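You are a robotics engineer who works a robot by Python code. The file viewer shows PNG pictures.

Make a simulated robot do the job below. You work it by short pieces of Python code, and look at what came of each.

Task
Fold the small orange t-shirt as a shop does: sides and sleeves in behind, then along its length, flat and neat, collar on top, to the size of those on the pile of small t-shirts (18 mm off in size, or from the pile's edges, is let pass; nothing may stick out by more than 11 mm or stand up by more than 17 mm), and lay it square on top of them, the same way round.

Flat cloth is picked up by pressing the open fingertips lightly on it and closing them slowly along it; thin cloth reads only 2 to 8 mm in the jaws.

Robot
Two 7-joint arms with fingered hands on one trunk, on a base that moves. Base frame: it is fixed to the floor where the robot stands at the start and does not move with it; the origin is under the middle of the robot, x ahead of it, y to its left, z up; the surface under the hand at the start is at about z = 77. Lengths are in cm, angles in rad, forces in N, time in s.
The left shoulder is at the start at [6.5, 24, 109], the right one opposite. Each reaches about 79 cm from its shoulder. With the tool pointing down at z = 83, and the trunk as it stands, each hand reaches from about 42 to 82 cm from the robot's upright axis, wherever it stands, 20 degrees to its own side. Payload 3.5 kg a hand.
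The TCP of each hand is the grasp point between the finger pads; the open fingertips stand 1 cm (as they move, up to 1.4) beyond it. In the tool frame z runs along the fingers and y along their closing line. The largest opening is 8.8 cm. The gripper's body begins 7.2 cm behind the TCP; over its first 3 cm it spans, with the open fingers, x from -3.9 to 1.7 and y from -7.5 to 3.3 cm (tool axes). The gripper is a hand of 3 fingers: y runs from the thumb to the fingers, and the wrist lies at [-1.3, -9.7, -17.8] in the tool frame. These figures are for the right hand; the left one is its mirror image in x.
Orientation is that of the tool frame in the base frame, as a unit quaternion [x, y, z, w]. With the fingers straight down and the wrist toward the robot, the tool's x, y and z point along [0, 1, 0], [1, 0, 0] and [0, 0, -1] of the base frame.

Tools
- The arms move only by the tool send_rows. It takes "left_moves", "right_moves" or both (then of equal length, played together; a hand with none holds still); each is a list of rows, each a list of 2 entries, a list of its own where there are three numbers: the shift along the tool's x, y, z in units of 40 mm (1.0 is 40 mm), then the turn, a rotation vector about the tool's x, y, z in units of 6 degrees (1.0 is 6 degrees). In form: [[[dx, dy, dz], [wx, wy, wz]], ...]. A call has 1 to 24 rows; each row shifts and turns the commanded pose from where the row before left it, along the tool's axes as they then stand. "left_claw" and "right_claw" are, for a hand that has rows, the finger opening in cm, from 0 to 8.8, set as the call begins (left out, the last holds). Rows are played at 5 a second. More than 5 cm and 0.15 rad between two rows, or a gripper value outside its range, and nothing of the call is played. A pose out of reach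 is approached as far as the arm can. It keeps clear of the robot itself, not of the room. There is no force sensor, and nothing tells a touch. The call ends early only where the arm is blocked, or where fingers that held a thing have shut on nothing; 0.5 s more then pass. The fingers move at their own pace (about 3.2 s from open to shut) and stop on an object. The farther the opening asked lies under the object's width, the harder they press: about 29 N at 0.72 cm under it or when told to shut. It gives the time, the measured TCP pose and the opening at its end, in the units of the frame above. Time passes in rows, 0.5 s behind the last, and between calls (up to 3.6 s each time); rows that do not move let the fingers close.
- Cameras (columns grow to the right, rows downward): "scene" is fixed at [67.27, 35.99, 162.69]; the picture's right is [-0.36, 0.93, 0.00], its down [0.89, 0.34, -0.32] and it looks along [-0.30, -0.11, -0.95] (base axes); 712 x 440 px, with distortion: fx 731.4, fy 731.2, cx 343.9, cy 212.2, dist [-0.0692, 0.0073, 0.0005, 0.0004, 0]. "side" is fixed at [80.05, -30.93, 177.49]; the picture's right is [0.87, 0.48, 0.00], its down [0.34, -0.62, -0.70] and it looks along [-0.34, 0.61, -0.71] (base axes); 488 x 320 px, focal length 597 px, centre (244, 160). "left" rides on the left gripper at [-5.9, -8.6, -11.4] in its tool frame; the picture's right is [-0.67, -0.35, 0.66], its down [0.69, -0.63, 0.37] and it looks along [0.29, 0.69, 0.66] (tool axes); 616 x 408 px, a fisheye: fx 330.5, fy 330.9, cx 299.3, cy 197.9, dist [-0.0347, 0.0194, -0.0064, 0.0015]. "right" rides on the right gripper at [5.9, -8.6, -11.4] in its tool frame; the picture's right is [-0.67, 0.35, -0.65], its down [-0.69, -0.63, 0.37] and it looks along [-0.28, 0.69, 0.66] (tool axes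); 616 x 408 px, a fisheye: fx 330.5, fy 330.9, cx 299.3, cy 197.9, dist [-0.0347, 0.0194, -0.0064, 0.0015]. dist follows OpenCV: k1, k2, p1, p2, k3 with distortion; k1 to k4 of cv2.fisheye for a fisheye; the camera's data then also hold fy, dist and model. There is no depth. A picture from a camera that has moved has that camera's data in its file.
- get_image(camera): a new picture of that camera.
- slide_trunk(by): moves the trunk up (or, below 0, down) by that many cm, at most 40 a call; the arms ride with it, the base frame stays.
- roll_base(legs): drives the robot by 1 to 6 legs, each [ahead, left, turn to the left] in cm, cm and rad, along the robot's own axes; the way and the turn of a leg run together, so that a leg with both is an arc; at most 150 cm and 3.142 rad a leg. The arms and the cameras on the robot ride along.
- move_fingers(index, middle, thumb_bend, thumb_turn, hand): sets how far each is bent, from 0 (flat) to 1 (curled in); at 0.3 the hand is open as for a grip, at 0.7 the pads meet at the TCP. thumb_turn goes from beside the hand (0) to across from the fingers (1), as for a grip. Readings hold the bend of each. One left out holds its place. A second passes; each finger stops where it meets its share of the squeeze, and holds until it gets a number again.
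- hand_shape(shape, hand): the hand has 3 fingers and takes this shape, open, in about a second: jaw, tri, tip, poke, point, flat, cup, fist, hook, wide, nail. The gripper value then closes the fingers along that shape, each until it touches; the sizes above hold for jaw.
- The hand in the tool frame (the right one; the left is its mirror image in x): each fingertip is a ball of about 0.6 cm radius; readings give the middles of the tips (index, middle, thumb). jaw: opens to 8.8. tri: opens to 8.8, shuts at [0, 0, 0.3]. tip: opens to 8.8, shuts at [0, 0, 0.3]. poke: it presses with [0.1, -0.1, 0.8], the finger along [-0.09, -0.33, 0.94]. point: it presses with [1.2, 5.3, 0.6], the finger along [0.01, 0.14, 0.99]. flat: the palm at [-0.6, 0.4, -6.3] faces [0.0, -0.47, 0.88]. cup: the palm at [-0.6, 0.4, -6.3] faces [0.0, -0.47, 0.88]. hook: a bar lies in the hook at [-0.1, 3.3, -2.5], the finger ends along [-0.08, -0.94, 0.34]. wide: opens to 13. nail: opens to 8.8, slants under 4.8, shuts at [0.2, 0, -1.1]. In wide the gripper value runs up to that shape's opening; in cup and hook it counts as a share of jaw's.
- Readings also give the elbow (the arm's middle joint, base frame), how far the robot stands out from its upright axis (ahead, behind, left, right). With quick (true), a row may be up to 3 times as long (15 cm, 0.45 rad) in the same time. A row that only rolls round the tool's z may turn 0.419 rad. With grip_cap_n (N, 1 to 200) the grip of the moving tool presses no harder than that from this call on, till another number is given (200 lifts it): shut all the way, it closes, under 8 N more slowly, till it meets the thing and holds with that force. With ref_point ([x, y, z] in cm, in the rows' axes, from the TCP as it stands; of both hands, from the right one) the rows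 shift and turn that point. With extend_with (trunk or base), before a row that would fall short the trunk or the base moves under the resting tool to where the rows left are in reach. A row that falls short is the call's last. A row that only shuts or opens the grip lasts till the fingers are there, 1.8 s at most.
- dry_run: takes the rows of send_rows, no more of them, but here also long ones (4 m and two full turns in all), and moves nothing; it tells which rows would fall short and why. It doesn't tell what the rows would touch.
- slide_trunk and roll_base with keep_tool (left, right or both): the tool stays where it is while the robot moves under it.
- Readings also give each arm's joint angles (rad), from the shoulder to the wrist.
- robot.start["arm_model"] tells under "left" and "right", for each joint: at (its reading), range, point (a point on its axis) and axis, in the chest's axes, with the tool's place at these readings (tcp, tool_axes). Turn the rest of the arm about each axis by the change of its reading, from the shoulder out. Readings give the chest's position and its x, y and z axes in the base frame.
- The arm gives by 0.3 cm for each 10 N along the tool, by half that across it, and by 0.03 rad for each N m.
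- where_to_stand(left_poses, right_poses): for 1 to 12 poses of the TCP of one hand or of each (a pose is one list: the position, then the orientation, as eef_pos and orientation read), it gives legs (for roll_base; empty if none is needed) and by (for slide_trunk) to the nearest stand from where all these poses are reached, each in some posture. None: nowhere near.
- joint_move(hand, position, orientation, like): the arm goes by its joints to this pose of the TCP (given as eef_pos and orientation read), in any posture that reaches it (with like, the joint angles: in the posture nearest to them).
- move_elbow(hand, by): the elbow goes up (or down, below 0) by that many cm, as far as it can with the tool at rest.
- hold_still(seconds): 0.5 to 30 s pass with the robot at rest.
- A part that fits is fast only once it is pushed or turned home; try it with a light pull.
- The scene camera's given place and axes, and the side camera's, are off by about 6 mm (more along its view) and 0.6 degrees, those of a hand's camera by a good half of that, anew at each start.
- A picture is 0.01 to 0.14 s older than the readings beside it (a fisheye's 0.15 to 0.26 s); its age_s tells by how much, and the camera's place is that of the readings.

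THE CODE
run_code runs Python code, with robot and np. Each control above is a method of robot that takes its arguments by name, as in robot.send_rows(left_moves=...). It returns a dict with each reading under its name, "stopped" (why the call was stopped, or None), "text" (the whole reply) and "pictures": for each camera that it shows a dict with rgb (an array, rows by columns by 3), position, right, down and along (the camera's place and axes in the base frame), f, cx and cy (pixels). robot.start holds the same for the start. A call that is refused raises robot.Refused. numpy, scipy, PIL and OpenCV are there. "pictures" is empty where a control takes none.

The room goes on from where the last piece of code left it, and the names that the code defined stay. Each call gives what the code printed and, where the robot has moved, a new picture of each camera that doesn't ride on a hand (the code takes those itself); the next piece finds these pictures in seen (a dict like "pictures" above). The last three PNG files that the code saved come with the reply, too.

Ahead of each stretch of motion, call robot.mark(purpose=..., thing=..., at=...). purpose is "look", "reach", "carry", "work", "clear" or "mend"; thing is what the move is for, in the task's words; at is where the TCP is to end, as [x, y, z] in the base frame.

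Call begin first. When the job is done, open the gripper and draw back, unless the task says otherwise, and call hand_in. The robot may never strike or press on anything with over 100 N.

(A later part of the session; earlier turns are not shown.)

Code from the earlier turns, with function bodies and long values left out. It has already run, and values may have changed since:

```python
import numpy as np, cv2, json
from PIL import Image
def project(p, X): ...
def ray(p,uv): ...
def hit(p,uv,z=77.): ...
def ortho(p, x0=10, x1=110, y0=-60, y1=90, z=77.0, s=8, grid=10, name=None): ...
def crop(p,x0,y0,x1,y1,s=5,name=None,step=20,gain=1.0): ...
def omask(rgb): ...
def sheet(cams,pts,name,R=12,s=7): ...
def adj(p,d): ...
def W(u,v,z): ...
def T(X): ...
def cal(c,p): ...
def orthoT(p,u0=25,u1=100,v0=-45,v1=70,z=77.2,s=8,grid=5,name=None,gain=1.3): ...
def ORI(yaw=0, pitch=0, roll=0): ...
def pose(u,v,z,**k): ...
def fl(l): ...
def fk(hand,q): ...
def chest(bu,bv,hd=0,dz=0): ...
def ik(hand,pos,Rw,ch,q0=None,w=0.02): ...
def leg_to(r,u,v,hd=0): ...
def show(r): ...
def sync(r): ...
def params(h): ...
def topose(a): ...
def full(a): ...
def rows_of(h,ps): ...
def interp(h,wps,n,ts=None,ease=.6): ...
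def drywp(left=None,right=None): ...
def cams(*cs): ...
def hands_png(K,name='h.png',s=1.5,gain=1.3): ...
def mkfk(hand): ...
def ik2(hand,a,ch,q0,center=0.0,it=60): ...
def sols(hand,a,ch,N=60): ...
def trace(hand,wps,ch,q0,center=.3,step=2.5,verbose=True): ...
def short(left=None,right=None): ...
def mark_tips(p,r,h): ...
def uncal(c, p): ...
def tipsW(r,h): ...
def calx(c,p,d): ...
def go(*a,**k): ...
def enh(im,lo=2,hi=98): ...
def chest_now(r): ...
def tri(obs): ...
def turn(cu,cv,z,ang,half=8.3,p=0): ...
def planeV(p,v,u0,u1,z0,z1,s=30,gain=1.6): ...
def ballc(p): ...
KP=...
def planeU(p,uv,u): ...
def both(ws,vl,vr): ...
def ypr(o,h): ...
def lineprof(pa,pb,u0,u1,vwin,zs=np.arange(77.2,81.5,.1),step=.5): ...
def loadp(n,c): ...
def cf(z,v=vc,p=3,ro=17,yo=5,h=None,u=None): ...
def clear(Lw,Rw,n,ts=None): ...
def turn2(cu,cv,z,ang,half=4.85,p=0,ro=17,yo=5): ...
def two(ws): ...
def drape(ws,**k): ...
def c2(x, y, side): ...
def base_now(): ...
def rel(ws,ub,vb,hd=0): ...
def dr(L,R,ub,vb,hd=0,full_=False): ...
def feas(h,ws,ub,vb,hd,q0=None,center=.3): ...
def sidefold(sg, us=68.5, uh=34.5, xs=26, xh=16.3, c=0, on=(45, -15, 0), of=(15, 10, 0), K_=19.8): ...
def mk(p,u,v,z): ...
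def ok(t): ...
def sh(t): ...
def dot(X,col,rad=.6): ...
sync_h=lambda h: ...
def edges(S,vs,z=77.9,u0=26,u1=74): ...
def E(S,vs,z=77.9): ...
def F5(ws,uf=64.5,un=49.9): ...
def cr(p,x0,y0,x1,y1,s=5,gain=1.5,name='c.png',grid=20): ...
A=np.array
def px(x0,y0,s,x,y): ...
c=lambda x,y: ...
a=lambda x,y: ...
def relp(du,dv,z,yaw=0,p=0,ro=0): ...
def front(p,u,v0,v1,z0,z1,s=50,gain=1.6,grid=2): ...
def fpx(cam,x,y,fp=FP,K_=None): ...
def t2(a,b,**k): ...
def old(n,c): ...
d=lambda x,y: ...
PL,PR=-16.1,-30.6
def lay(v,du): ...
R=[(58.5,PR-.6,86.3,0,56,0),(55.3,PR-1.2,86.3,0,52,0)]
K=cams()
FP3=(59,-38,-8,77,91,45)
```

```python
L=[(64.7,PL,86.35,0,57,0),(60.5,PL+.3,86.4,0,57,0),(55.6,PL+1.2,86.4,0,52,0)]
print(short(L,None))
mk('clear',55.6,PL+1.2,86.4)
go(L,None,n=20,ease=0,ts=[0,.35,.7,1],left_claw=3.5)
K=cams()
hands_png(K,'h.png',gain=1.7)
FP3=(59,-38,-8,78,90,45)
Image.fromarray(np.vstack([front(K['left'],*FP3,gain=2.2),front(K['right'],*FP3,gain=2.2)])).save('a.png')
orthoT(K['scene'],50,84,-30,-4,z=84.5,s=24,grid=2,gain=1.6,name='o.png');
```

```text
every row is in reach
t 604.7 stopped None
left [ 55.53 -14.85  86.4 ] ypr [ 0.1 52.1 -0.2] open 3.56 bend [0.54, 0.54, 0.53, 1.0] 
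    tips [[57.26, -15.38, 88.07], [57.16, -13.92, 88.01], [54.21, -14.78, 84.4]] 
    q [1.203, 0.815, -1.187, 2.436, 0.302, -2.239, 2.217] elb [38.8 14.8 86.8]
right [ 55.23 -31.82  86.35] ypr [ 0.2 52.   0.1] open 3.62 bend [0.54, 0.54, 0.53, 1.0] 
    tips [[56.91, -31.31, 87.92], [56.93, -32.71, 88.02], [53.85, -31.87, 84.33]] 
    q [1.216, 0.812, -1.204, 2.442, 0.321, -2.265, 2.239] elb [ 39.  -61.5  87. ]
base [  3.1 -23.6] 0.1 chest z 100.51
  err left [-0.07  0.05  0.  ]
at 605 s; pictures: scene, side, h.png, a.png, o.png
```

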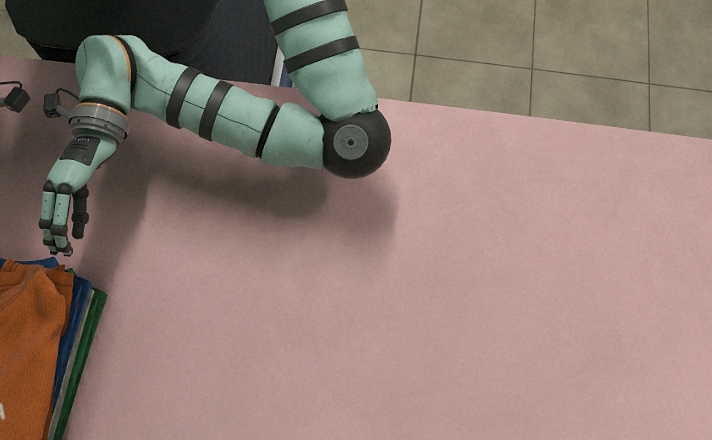

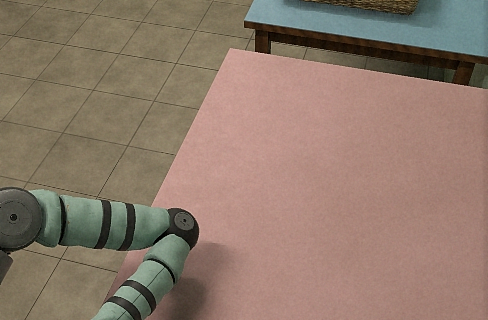

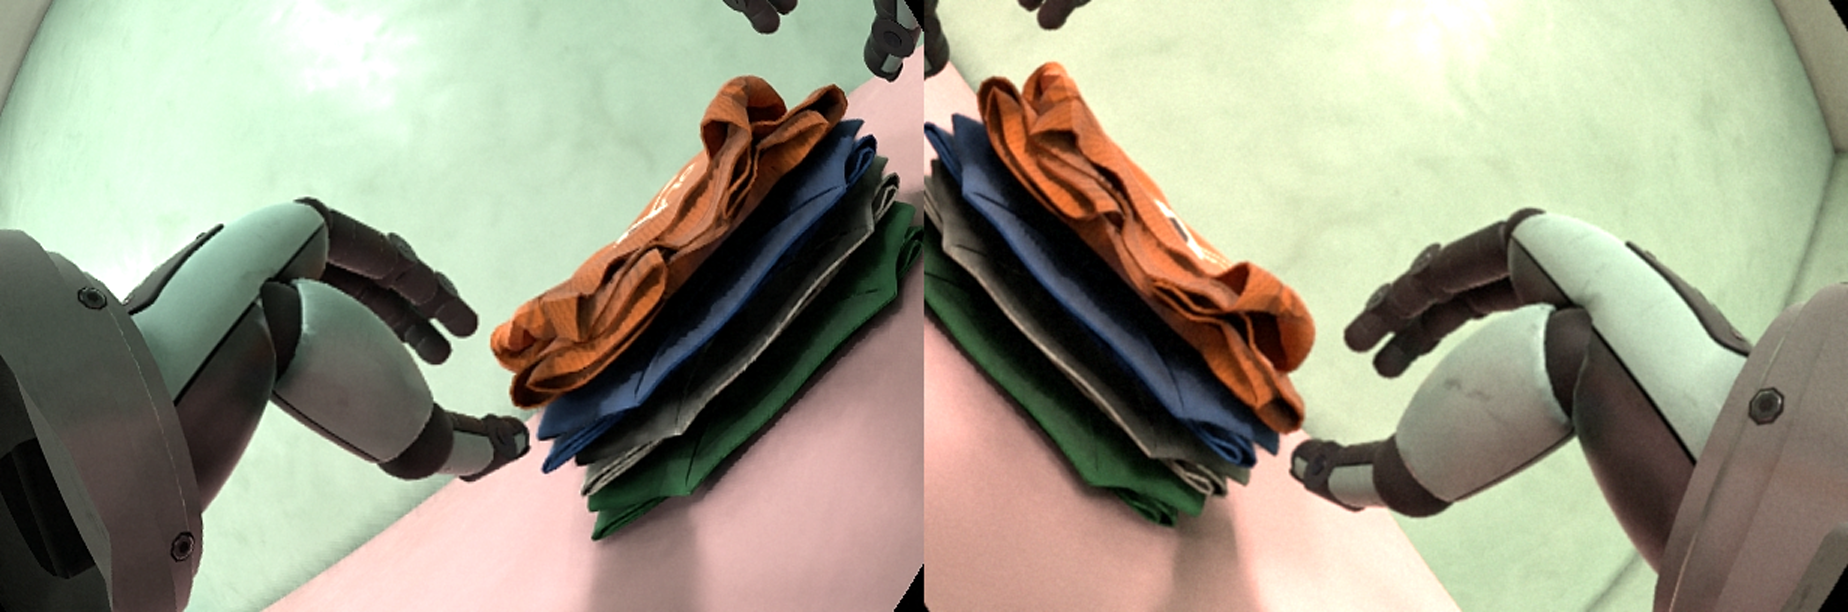

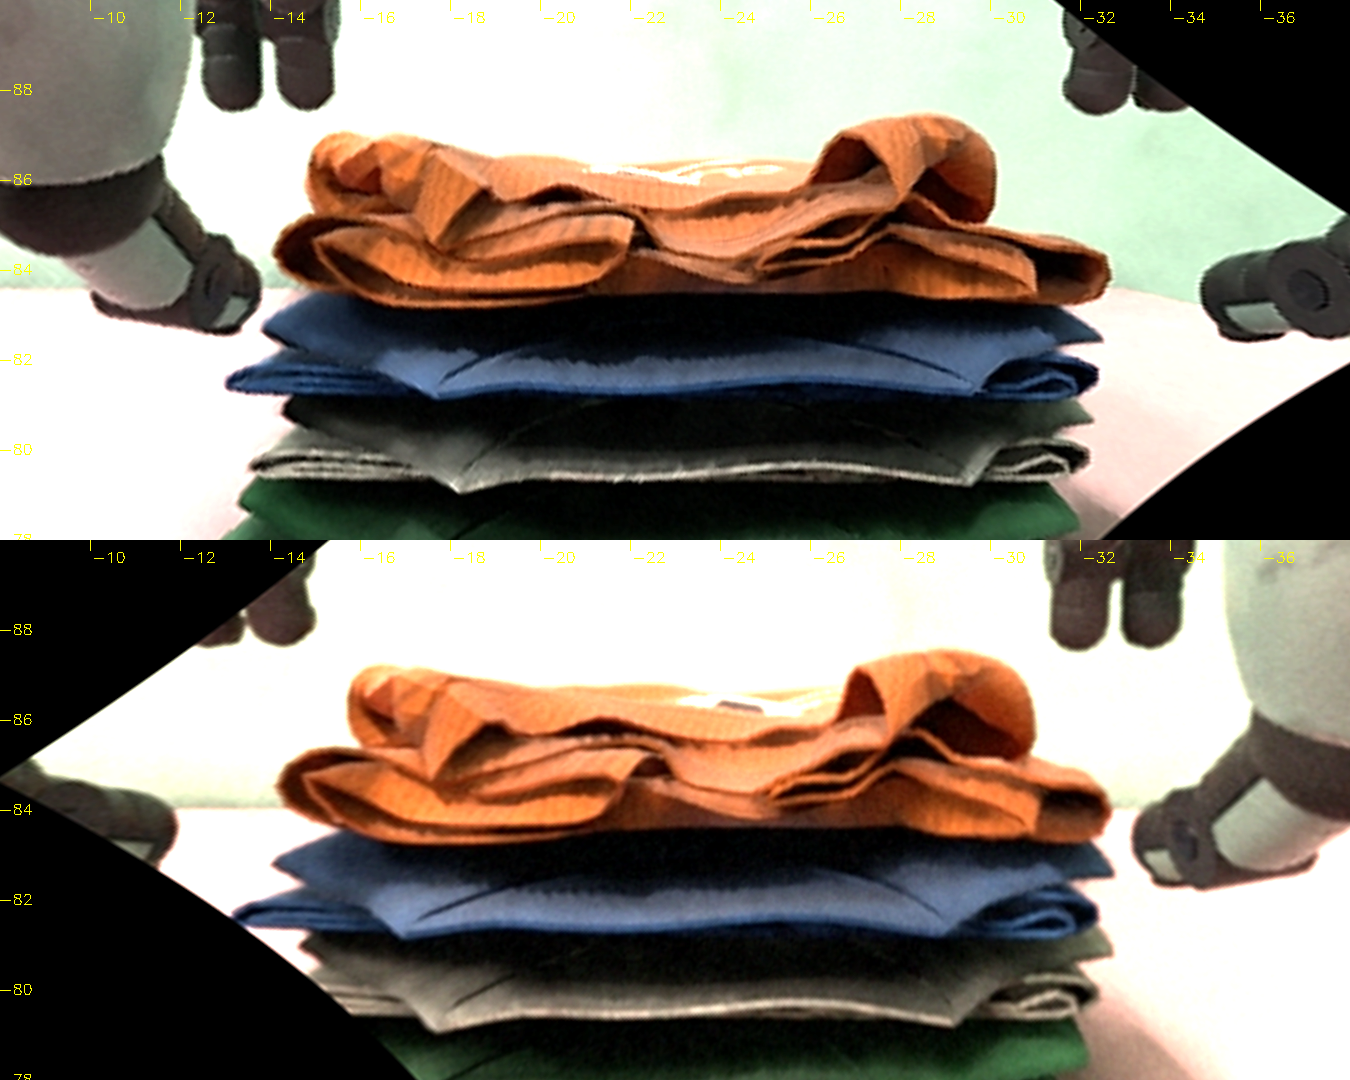

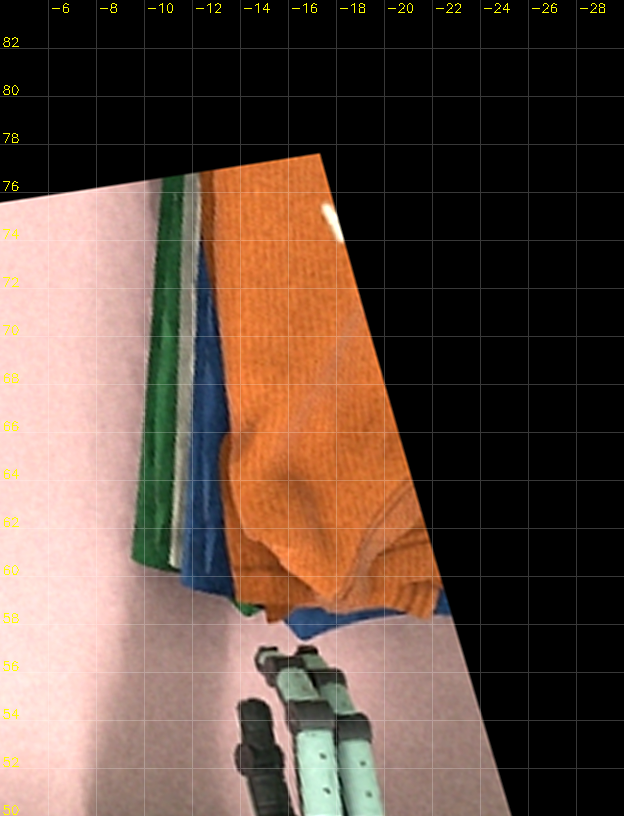

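```python
L=[(55.8,-12.5,92,0,38,0),(59,-7,100,0,0,0)];R=[(55.6,-34,92,0,38,0),(59,-39.5,100,0,0,0)]
print(short(L,R))
mk('clear',59,-7,100)
go(L,R,n=14,ease=.5)
K=cams()
hands_png(K,'h.png',gain=1.4)
Image.fromarray(np.hstack([orthoT(K[c],52,86,-38,-8,z=84.5,s=26,grid=2,gain=1.5) for c in('left','right')])).save('a.png')
KT=K
```

```text
every row is in reach
t 608.0 stopped None
left [58.86 -6.91 99.97] ypr [-0.2  0.1  0.1] open 3.56 bend [0.54, 0.55, 0.53, 1.0] 
    tips [[61.24, -7.45, 99.63], [61.14, -5.99, 99.67], [56.47, -6.82, 99.78]] 
    q [1.641, 1.04, -0.559, 1.974, 2.094, -2.44, 2.0] elb [ 41.1  17.1 102.2]
right [ 58.87 -39.53  99.98] ypr [ 0.1 -0.2  0. ] open 3.62 bend [0.54, 0.54, 0.53, 1.0] 
    tips [[61.14, -39.02, 99.61], [61.23, -40.42, 99.66], [56.43, -39.58, 99.83]] 
    q [1.656, 1.038, -0.581, 1.969, 2.089, -2.421, 1.998] elb [ 41.2 -63.8 102.5]
base [  3.1 -23.6] 0.1 chest z 100.59
  err left [-0.14  0.09 -0.03]
  err right [-0.13 -0.03 -0.02]
at 608 s; pictures: scene, side, h.png, a.png
```

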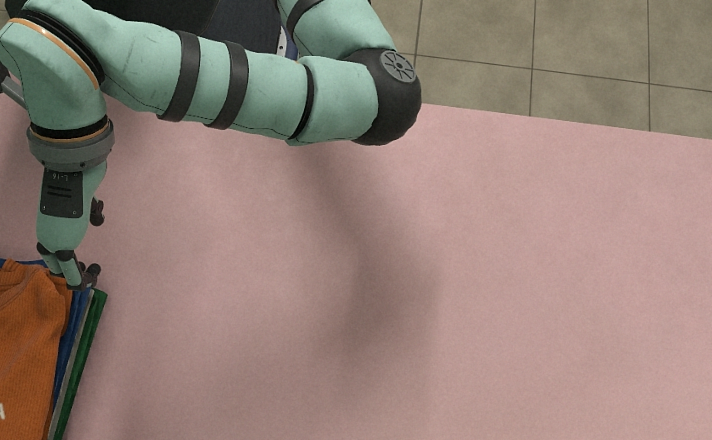

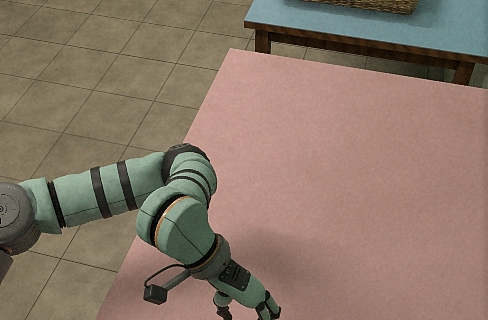

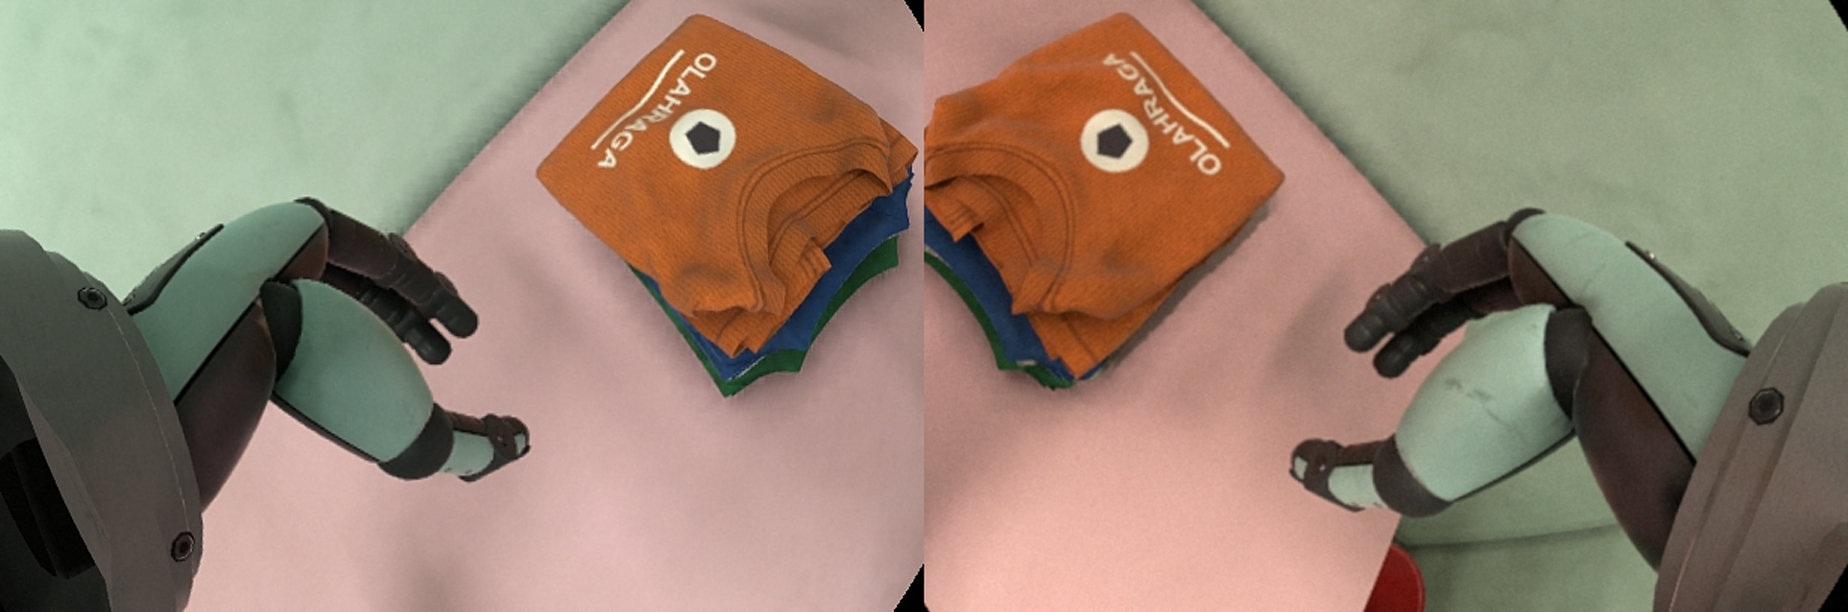

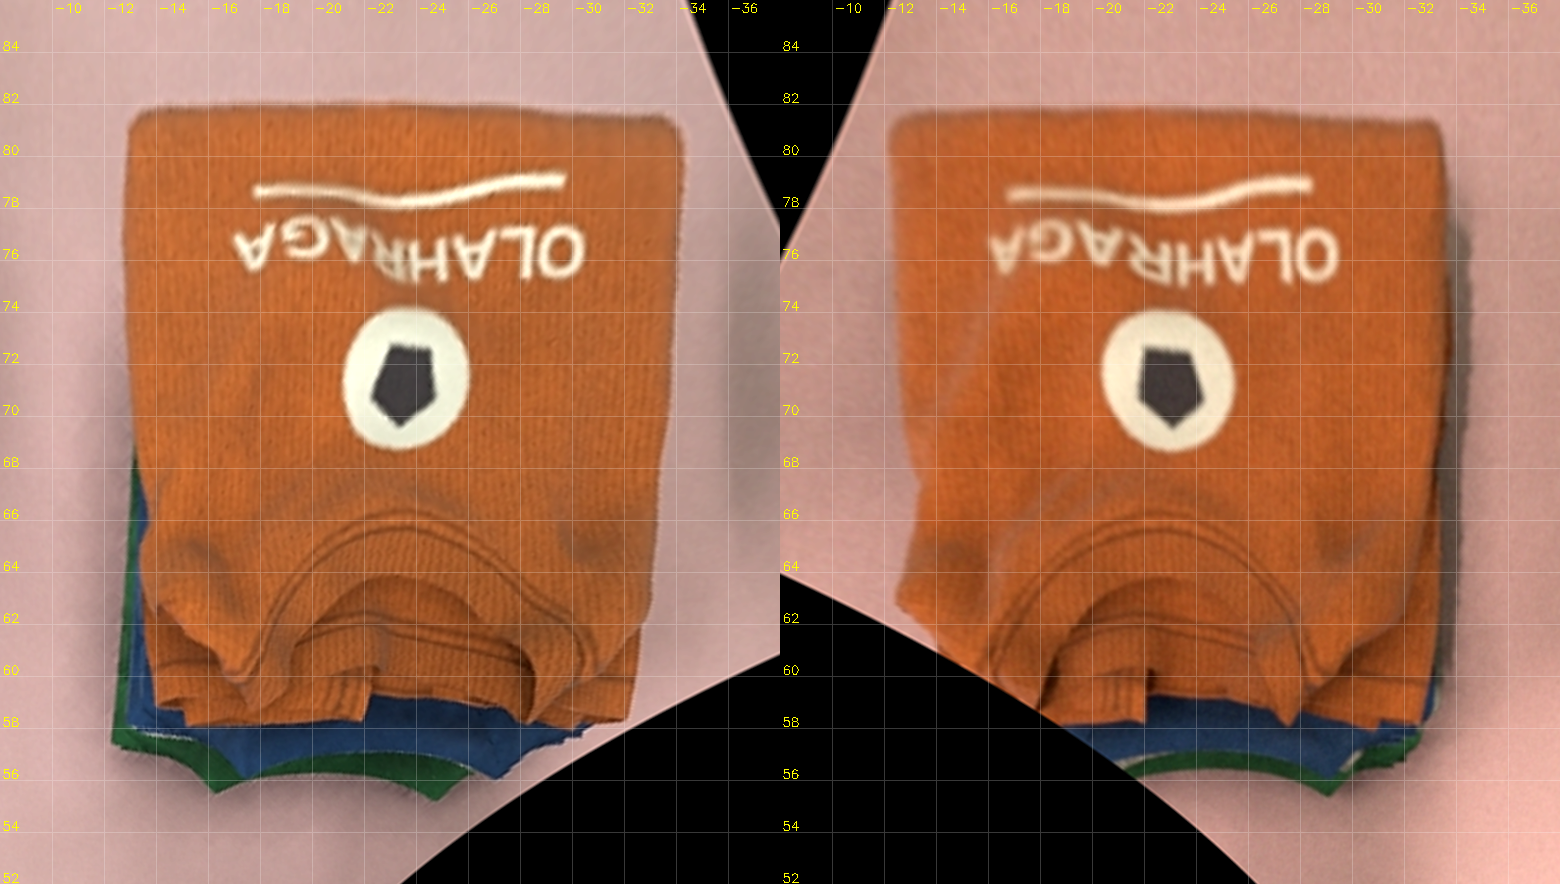

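```python
def opx(cam,x,y,u1=86,v1=-8,z=84.5,s=26,K_=None):
    K_=K_ or K
    return (K_[cam],project(K_[cam],W(u1-y/s,v1-x/s,z)))
def t3(a,b,**k): return tri([opx('left',*a,**k),opx('right',b[0]-780,b[1],**k)])
print('ball',t3((404,383),(1170,385)))
print('line L',t3((255,191),(1007,193)),'line mid',t3((400,203),(1172,205)),'line R',t3((566,180),(1312,185)))
print('A',t3((252,268),(1005,270)),'O',t3((562,251),(1316,256)))
print('neck seam',t3((402,513),(1162,513)),'neck edge',t3((400,576),(1160,578)))
print('seam R end',t3((597,685),(1330,680)),'tip R',t3((532,720),(1291,727)))
print('corner L',t3((157,610),(897,603)))
print('flap L',t3((363,720),(1145,722)))
print('hem R',t3((627,720),(1420,722)))
print('fold L',t3((132,120),(893,124)),'fold R',t3((680,125),(1438,125)))
print('blue tip R',t3((497,778),(1327,775)))
```

```text
ball (array([ 70.71, -23.26,  85.17]), [0.2, 0.2])
line L (array([ 77.24, -17.56,  85.81]), [0.1, 0.2]) line mid (array([ 77.75, -23.22,  84.89]), [0.2, 0.2]) line R (array([ 77.31, -28.76,  86.06]), [0.4, 0.5])
A (array([ 74.46, -17.46,  85.77]), [0.1, 0.2]) O (array([ 75.09, -28.84,  85.71]), [0.5, 0.6])
neck seam (array([ 65.71, -23.09,  85.45]), [0.1, 0.1]) neck edge (array([ 63.33, -23.01,  85.45]), [0.2, 0.3])
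seam R end (array([ 58.99, -29.54,  86.65]), [1.3, 1.5]) tip R (array([ 57.88, -27.87,  85.5 ]), [1.2, 1.4])
corner L (array([ 61.86, -13.95,  86.26]), [1.7, 1.5])
flap L (array([ 58.3 , -21.99,  84.4 ]), [0.4, 0.5])
hem R (array([ 58.47, -32.59,  83.83]), [0.5, 0.6])
fold L (array([ 80.24, -13.06,  85.43]), [0.3, 0.4]) fold R (array([ 79.99, -33.33,  85.55]), [0.1, 0.0])
blue tip R (array([ 56.73, -28.56,  81.78]), [0.2, 0.2])
at 608 s; pictures: none, as the robot has not moved
```

```python
L1=[(61.5,-13,93,-8,0,0),(62.3,-16.0,88.4,-10,0,0)];R1=[(61.3,-33,93,8,0,0),(61.9,-29.9,88.6,10,0,0)]
L2=[(61.8,-15.9,86.6,-10,0,0),(60.0,-15.4,85.7,-10,0,0)];R2=[(61.4,-30.2,86.6,10,0,0),(59.9,-30.9,85.7,10,0,0)]
print(short(L1+L2,R1+R2))
mk('reach',62.3,-16,88.4)
go(L1,R1,n=11,left_claw=0,right_claw=0)
mk('work',60,-15.4,85.7)
go(L2,R2,n=8,ease=.4)
K=cams()
hands_png(K,'h.png',gain=1.5)
orthoT(K['scene'],50,84,-30,-4,z=84.5,s=24,grid=2,gain=1.6,name='o.png');
print('ball',tri([(K[c],A(ballc(K[c]))) for c in('left','right')]))
```

```text
every row is in reach
t 610.7 stopped None
left [ 62.26 -15.94  88.41] ypr [-9.9  0.2 -0.3] open 0.0 bend [0.7, 0.71, 0.71, 1.0] 
    tips [[62.36, -16.62, 88.01], [62.5, -14.93, 88.12], [61.88, -15.81, 88.24]] 
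    q [1.388, 0.63, -0.532, 1.888, 1.569, -2.309, 1.705] elb [43.3  8.9 90.3]
right [ 61.84 -29.86  88.57] ypr [10.2 -0.1 -0.2] open 0.0 bend [0.7, 0.72, 0.71, 1.0] 
    tips [[61.95, -29.31, 88.28], [62.05, -30.71, 88.36], [61.25, -29.97, 88.46]] 
    q [1.419, 0.623, -0.571, 1.887, 1.585, -2.313, 1.738] elb [ 43.7 -55.3  91. ]
base [  3.1 -23.6] 0.1 chest z 100.42
  err left [-0.04  0.06  0.01]
  err right [-0.06  0.04 -0.03]
t 612.8 stopped None
left [ 59.93 -15.3   85.62] ypr [-9.9  0.2 -0.3] open 0.0 bend [0.73, 0.72, 0.75, 1.0] 
    tips [[59.19, -15.69, 85.62], [59.91, -14.43, 85.28], [60.47, -15.32, 85.69]] 
    q [1.29, 0.648, -0.545, 2.002, 1.534, -2.309, 1.744] elb [41.9 10.3 88. ]
right [ 59.81 -30.93  85.64] ypr [10.2 -0.  -0.2] open 0.0 bend [0.72, 0.72, 0.75, 1.0] 
    tips [[59.44, -30.48, 85.5], [59.92, -31.85, 85.34], [59.85, -31.08, 85.64]] 
    q [1.321, 0.658, -0.586, 1.995, 1.539, -2.288, 1.759] elb [ 42.1 -57.1  88.9]
base [  3.1 -23.6] 0.1 chest z 100.49
  err left [-0.07  0.1  -0.08]
  err right [-0.09 -0.03 -0.06]
ball (array([ 70.06, -23.23,  85.38]), [0.5, 0.5])
at 613 s; pictures: scene, side, h.png, o.png
```

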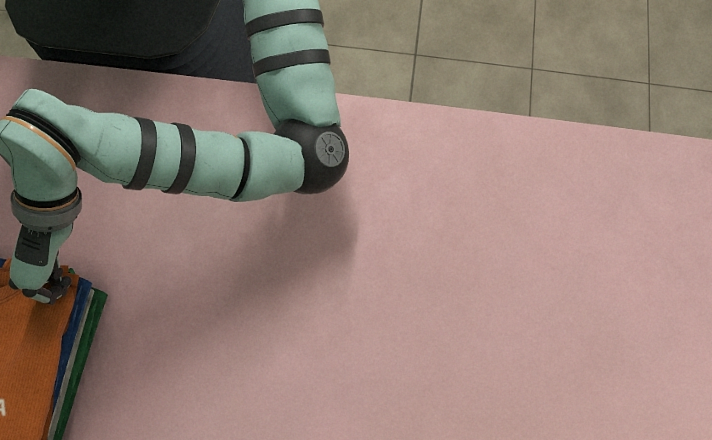

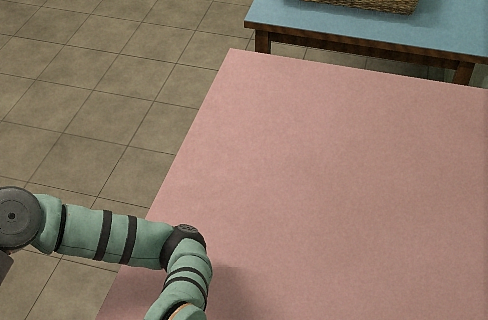

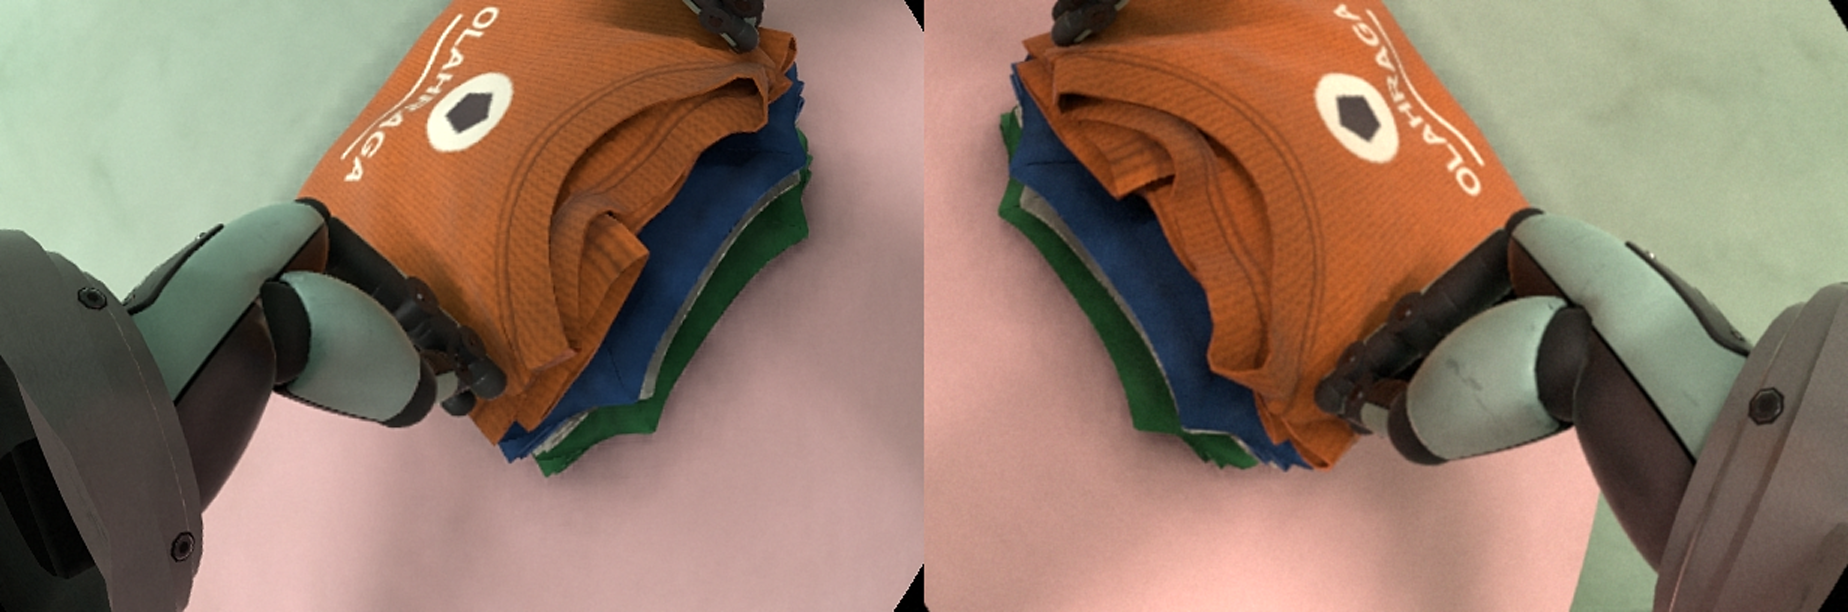

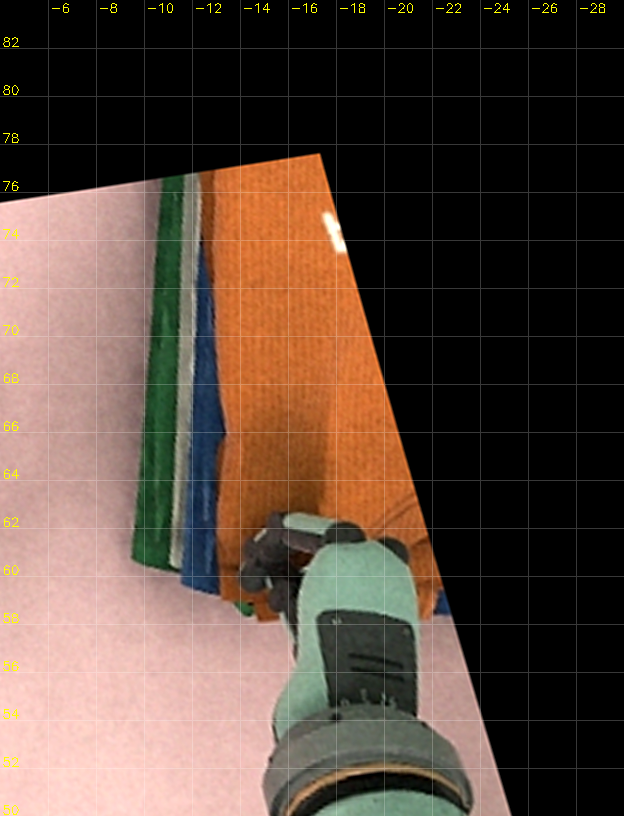

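```python
hp=lambda cam,x,y:(K[cam],A([(x-(924 if cam=='right' else 0))/1.5,y/1.5]))
print('tip L',tri([hp('left',576,355),hp('right',1058,100)]),'tip R',tri([hp('left',766,128),hp('right',1212,370)]))
print('flap L',tri([hp('left',649,254),hp('right',1118,197)]))
mk('work',60,-15.3,84.95)
go([(60.0,-15.3,84.95,-10,0,0)],[(59.9,-31.0,84.95,10,0,0)],n=3,hold=3)
K=cams()
hands_png(K,'h.png',gain=1.5)
```

```text
tip L (array([ 58.09, -18.04,  84.67]), [2.2, 2.2]) tip R (array([ 57.42, -27.68,  84.36]), [0.2, 0.3])
flap L (array([ 58.38, -21.88,  84.31]), [0.1, 0.0])
t 614.0 stopped None
left [ 59.96 -15.2   84.9 ] ypr [-9.9  0.2 -0.3] open 0.0 bend [0.73, 0.72, 0.75, 1.0] 
    tips [[59.36, -15.55, 84.87], [59.94, -14.32, 84.56], [60.49, -15.21, 84.97]] 
    q [1.269, 0.644, -0.545, 2.004, 1.506, -2.29, 1.724] elb [41.5 10.4 87.5]
right [ 59.79 -30.97  84.91] ypr [10.2 -0.1 -0.2] open 0.0 bend [0.72, 0.72, 0.75, 1.0] 
    tips [[59.33, -30.55, 84.74], [59.87, -31.85, 84.73], [59.83, -31.13, 84.91]] 
    q [1.3, 0.654, -0.59, 1.998, 1.511, -2.271, 1.744] elb [ 41.9 -57.2  88.3]
base [  3.1 -23.6] 0.1 chest z 100.49
  err left [-0.04  0.1  -0.05]
  err right [-0.11  0.03 -0.04]
at 615 s; pictures: scene, side, h.png
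```

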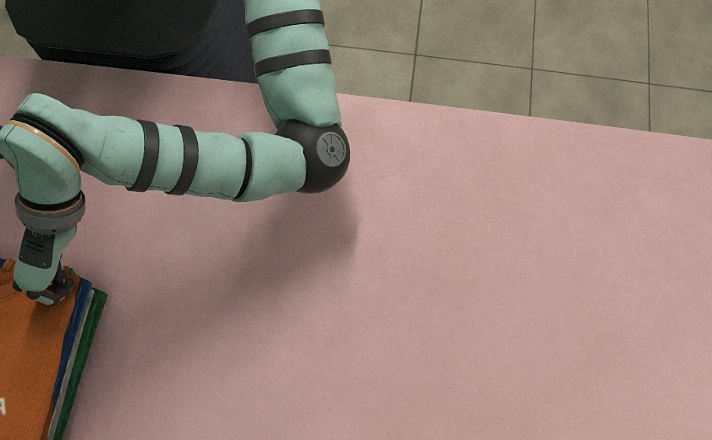

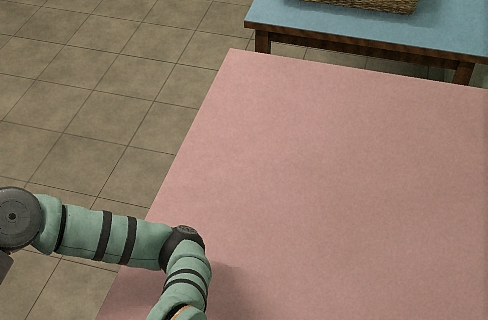

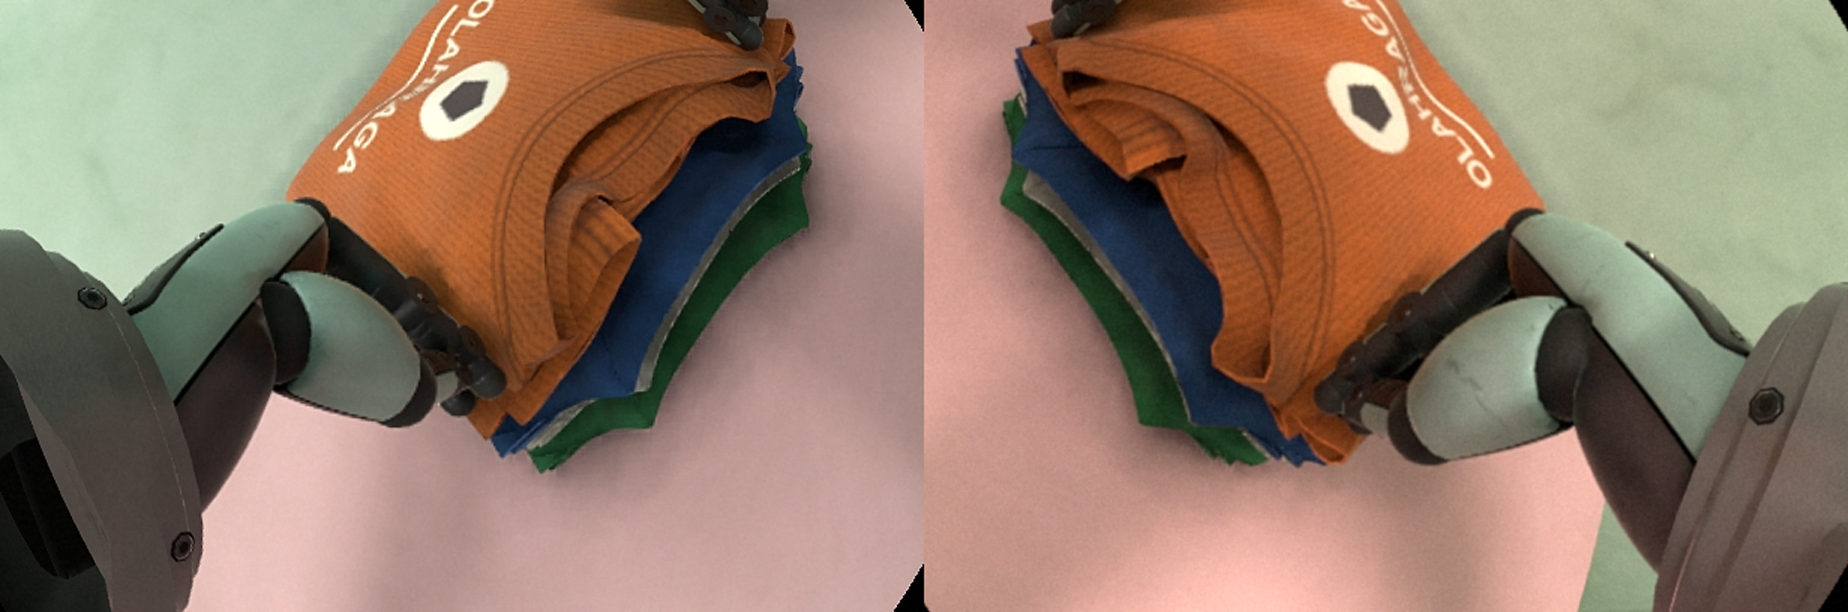

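```python
Image.fromarray(np.hstack([orthoT(KP[c],50,86,-40,-6,z=84.3,s=23,grid=2,gain=1.5) for c in('left','right')])).save('a.png')
Image.fromarray(np.hstack([orthoT(K[c],50,86,-40,-6,z=84.8,s=23,grid=2,gain=1.5) for c in('left','right')])).save('b.png')
print('ball KP',tri([(KP[c],A(ballc(KP[c]))) for c in('left','right')]))
```

```text
ball KP (array([ 70.11, -22.91,  84.97]), [0.3, 0.3])
at 615 s; pictures: a.png, b.png
```

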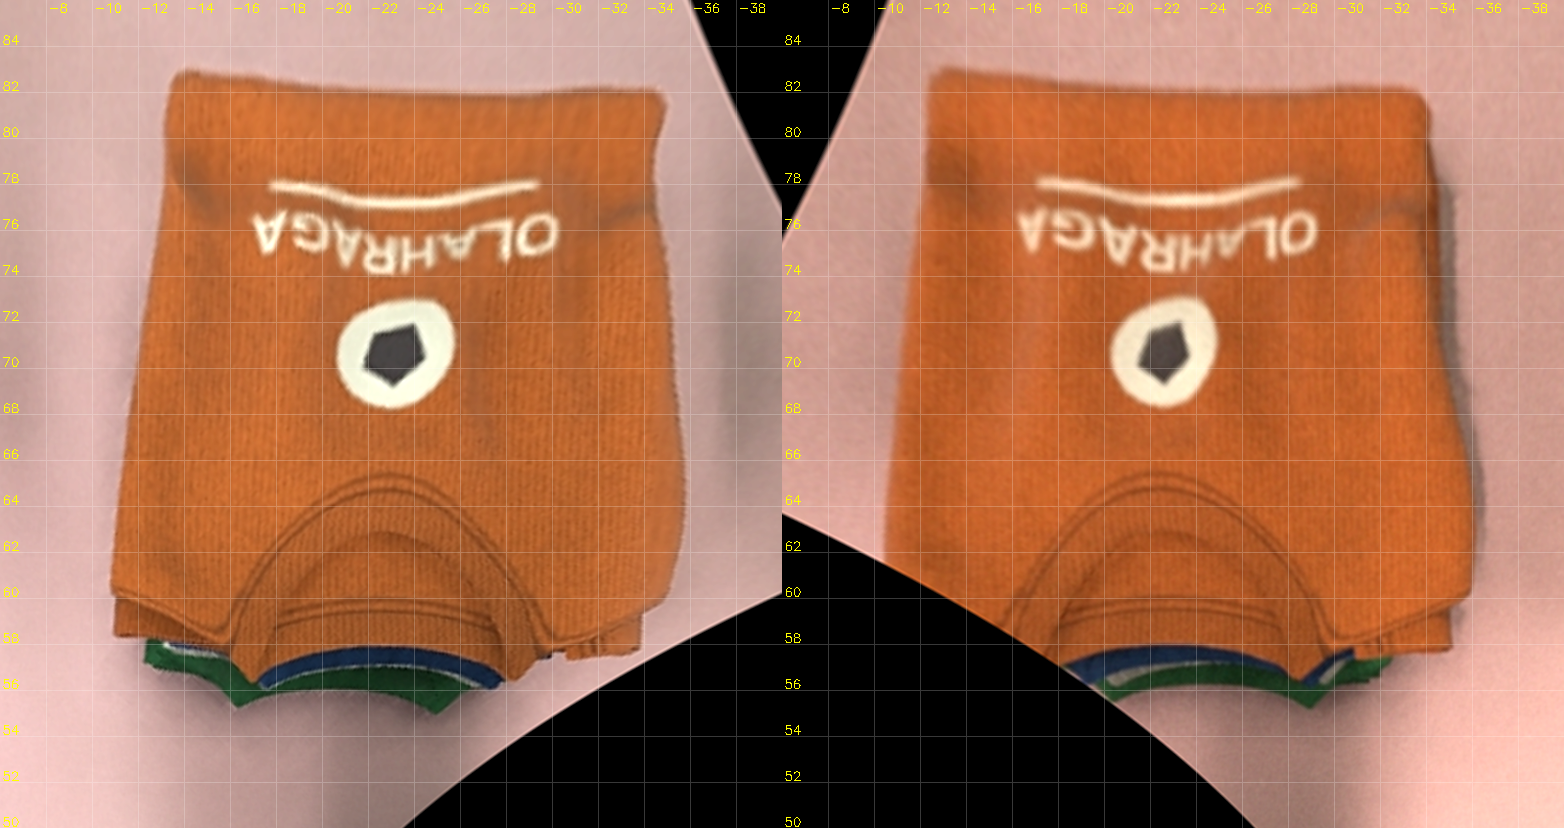

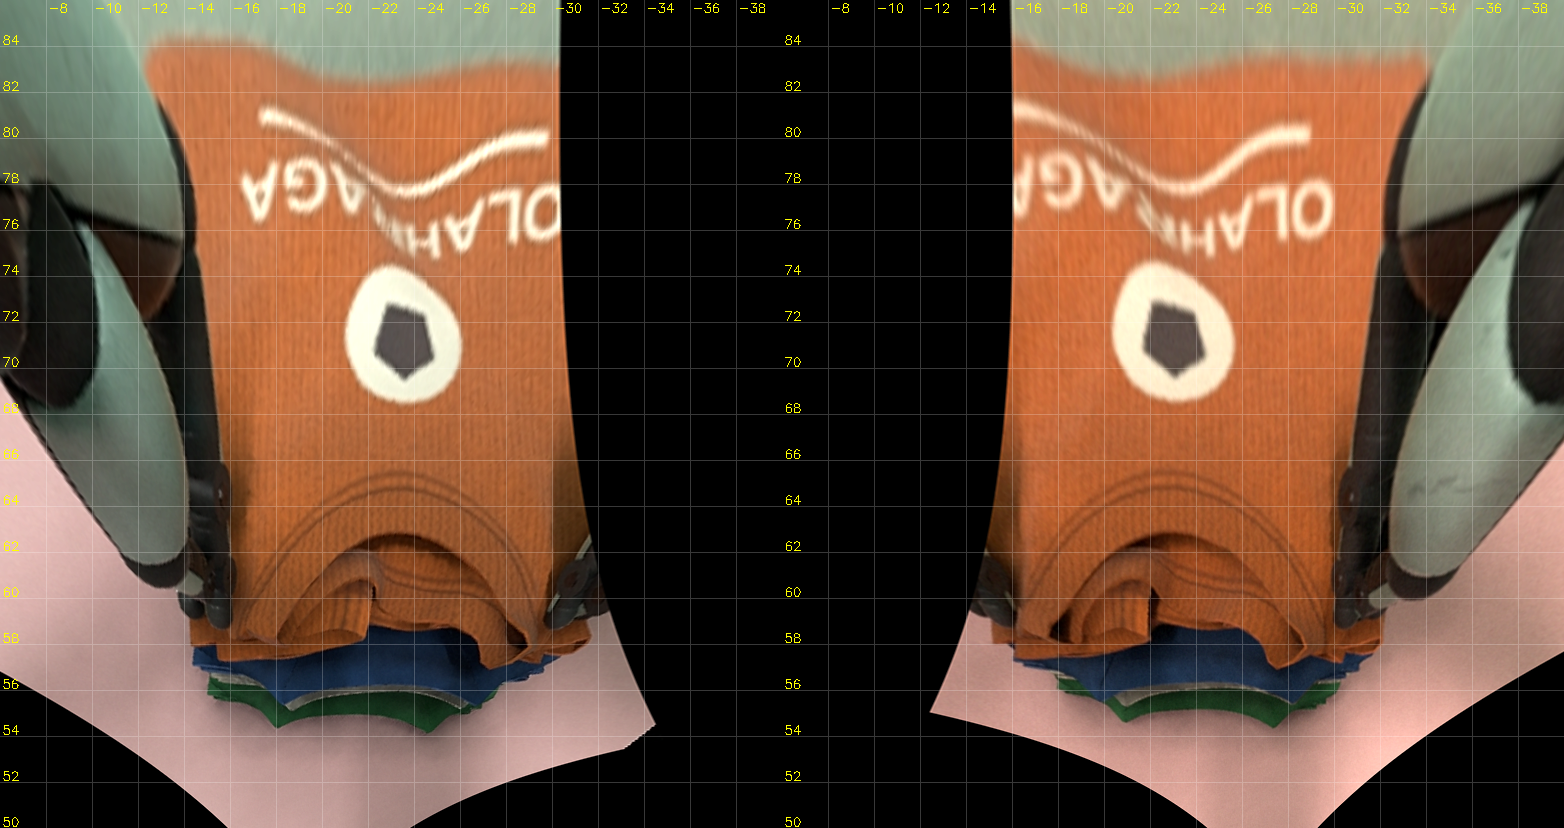

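```python
L=[(60,-15.3,87.5,-10,0,0),(59.5,-16,90.5,-12,5,0),(58.5,-19,90.5,-15,10,0)];R=[(59.9,-31,87.5,10,0,0),(57.5,-34,90,8,22,0),(55.6,-35,87.5,5,48,0)]
print(short(L,R))
mk('reach',58.5,-19,90.5)
go(L,R,n=14,ts=[0,.22,.6,1],left_claw=5,right_claw=3.5)
K=cams()
hands_png(K,'h.png',gain=1.5)
Image.fromarray(front(K['right'],*FP3,gain=2.0)).save('a.png')
orthoT(K['left'],52,86,-38,-8,z=85,s=26,grid=2,gain=1.5,name='b.png');
```

```text
every row is in reach
STOPPED t: 621.4
left_eef_pos: [61.24, -3.65, 90.57]
left_orientation: [0.707, 0.702, 0.055, 0.057]
left_opening: 4.94
left_shape: wide
left_bend: [0.47, 0.48, 0.49, 1.0]
left_fingertips: [[-0.47, 3.08, 0.44], [0.97, 3.08, 0.25], [0.05, -3.14, 0.2]]
left_joint angles: [1.363, 0.632, -0.541, 2.103, 1.504, -2.323, 1.772]
left_elbow: [39.6, 19.0, 89.8]
right_eef_pos: [62.69, -21.01, 89.3]
right_orientation: [0.542, 0.765, 0.284, 0.2]
right_opening: 3.52
right_shape: wide
right_bend: [0.54, 0.55, 0.54, 1.0]
t 621.4 stopped stopped in row 14 (right hand): the arm was blocked; the commanded pose is now the measured one
left [ 58.7  -17.85  90.57] ypr [-13.9   9.1  -0.1] open 4.94 bend [0.47, 0.48, 0.49, 1.0] 
    tips [[61.6, -19.05, 90.62], [61.92, -17.64, 90.81], [55.73, -17.06, 89.88]] 
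    q [1.363, 0.632, -0.541, 2.103, 1.504, -2.323, 1.772] elb [42.9  9.2 89.8]
right [ 56.05 -35.06  89.3 ] ypr [ 5.8 40.7  0.1] open 3.52 bend [0.54, 0.55, 0.54, 1.0] 
    tips [[57.99, -34.39, 90.63], [58.1, -35.86, 90.62], [54.43, -35.27, 87.64]] 
    q [0.979, 0.813, -0.644, 2.522, 0.574, -1.969, 1.71] elb [ 35.1 -63.8  83.6]
base [  3.1 -23.6] 0.1 chest z 100.53
  err left [0.2  1.15 0.07]
  err right [ 0.45 -0.06  1.8 ]
at 621 s; pictures: scene, side, h.png, a.png, b.png
```

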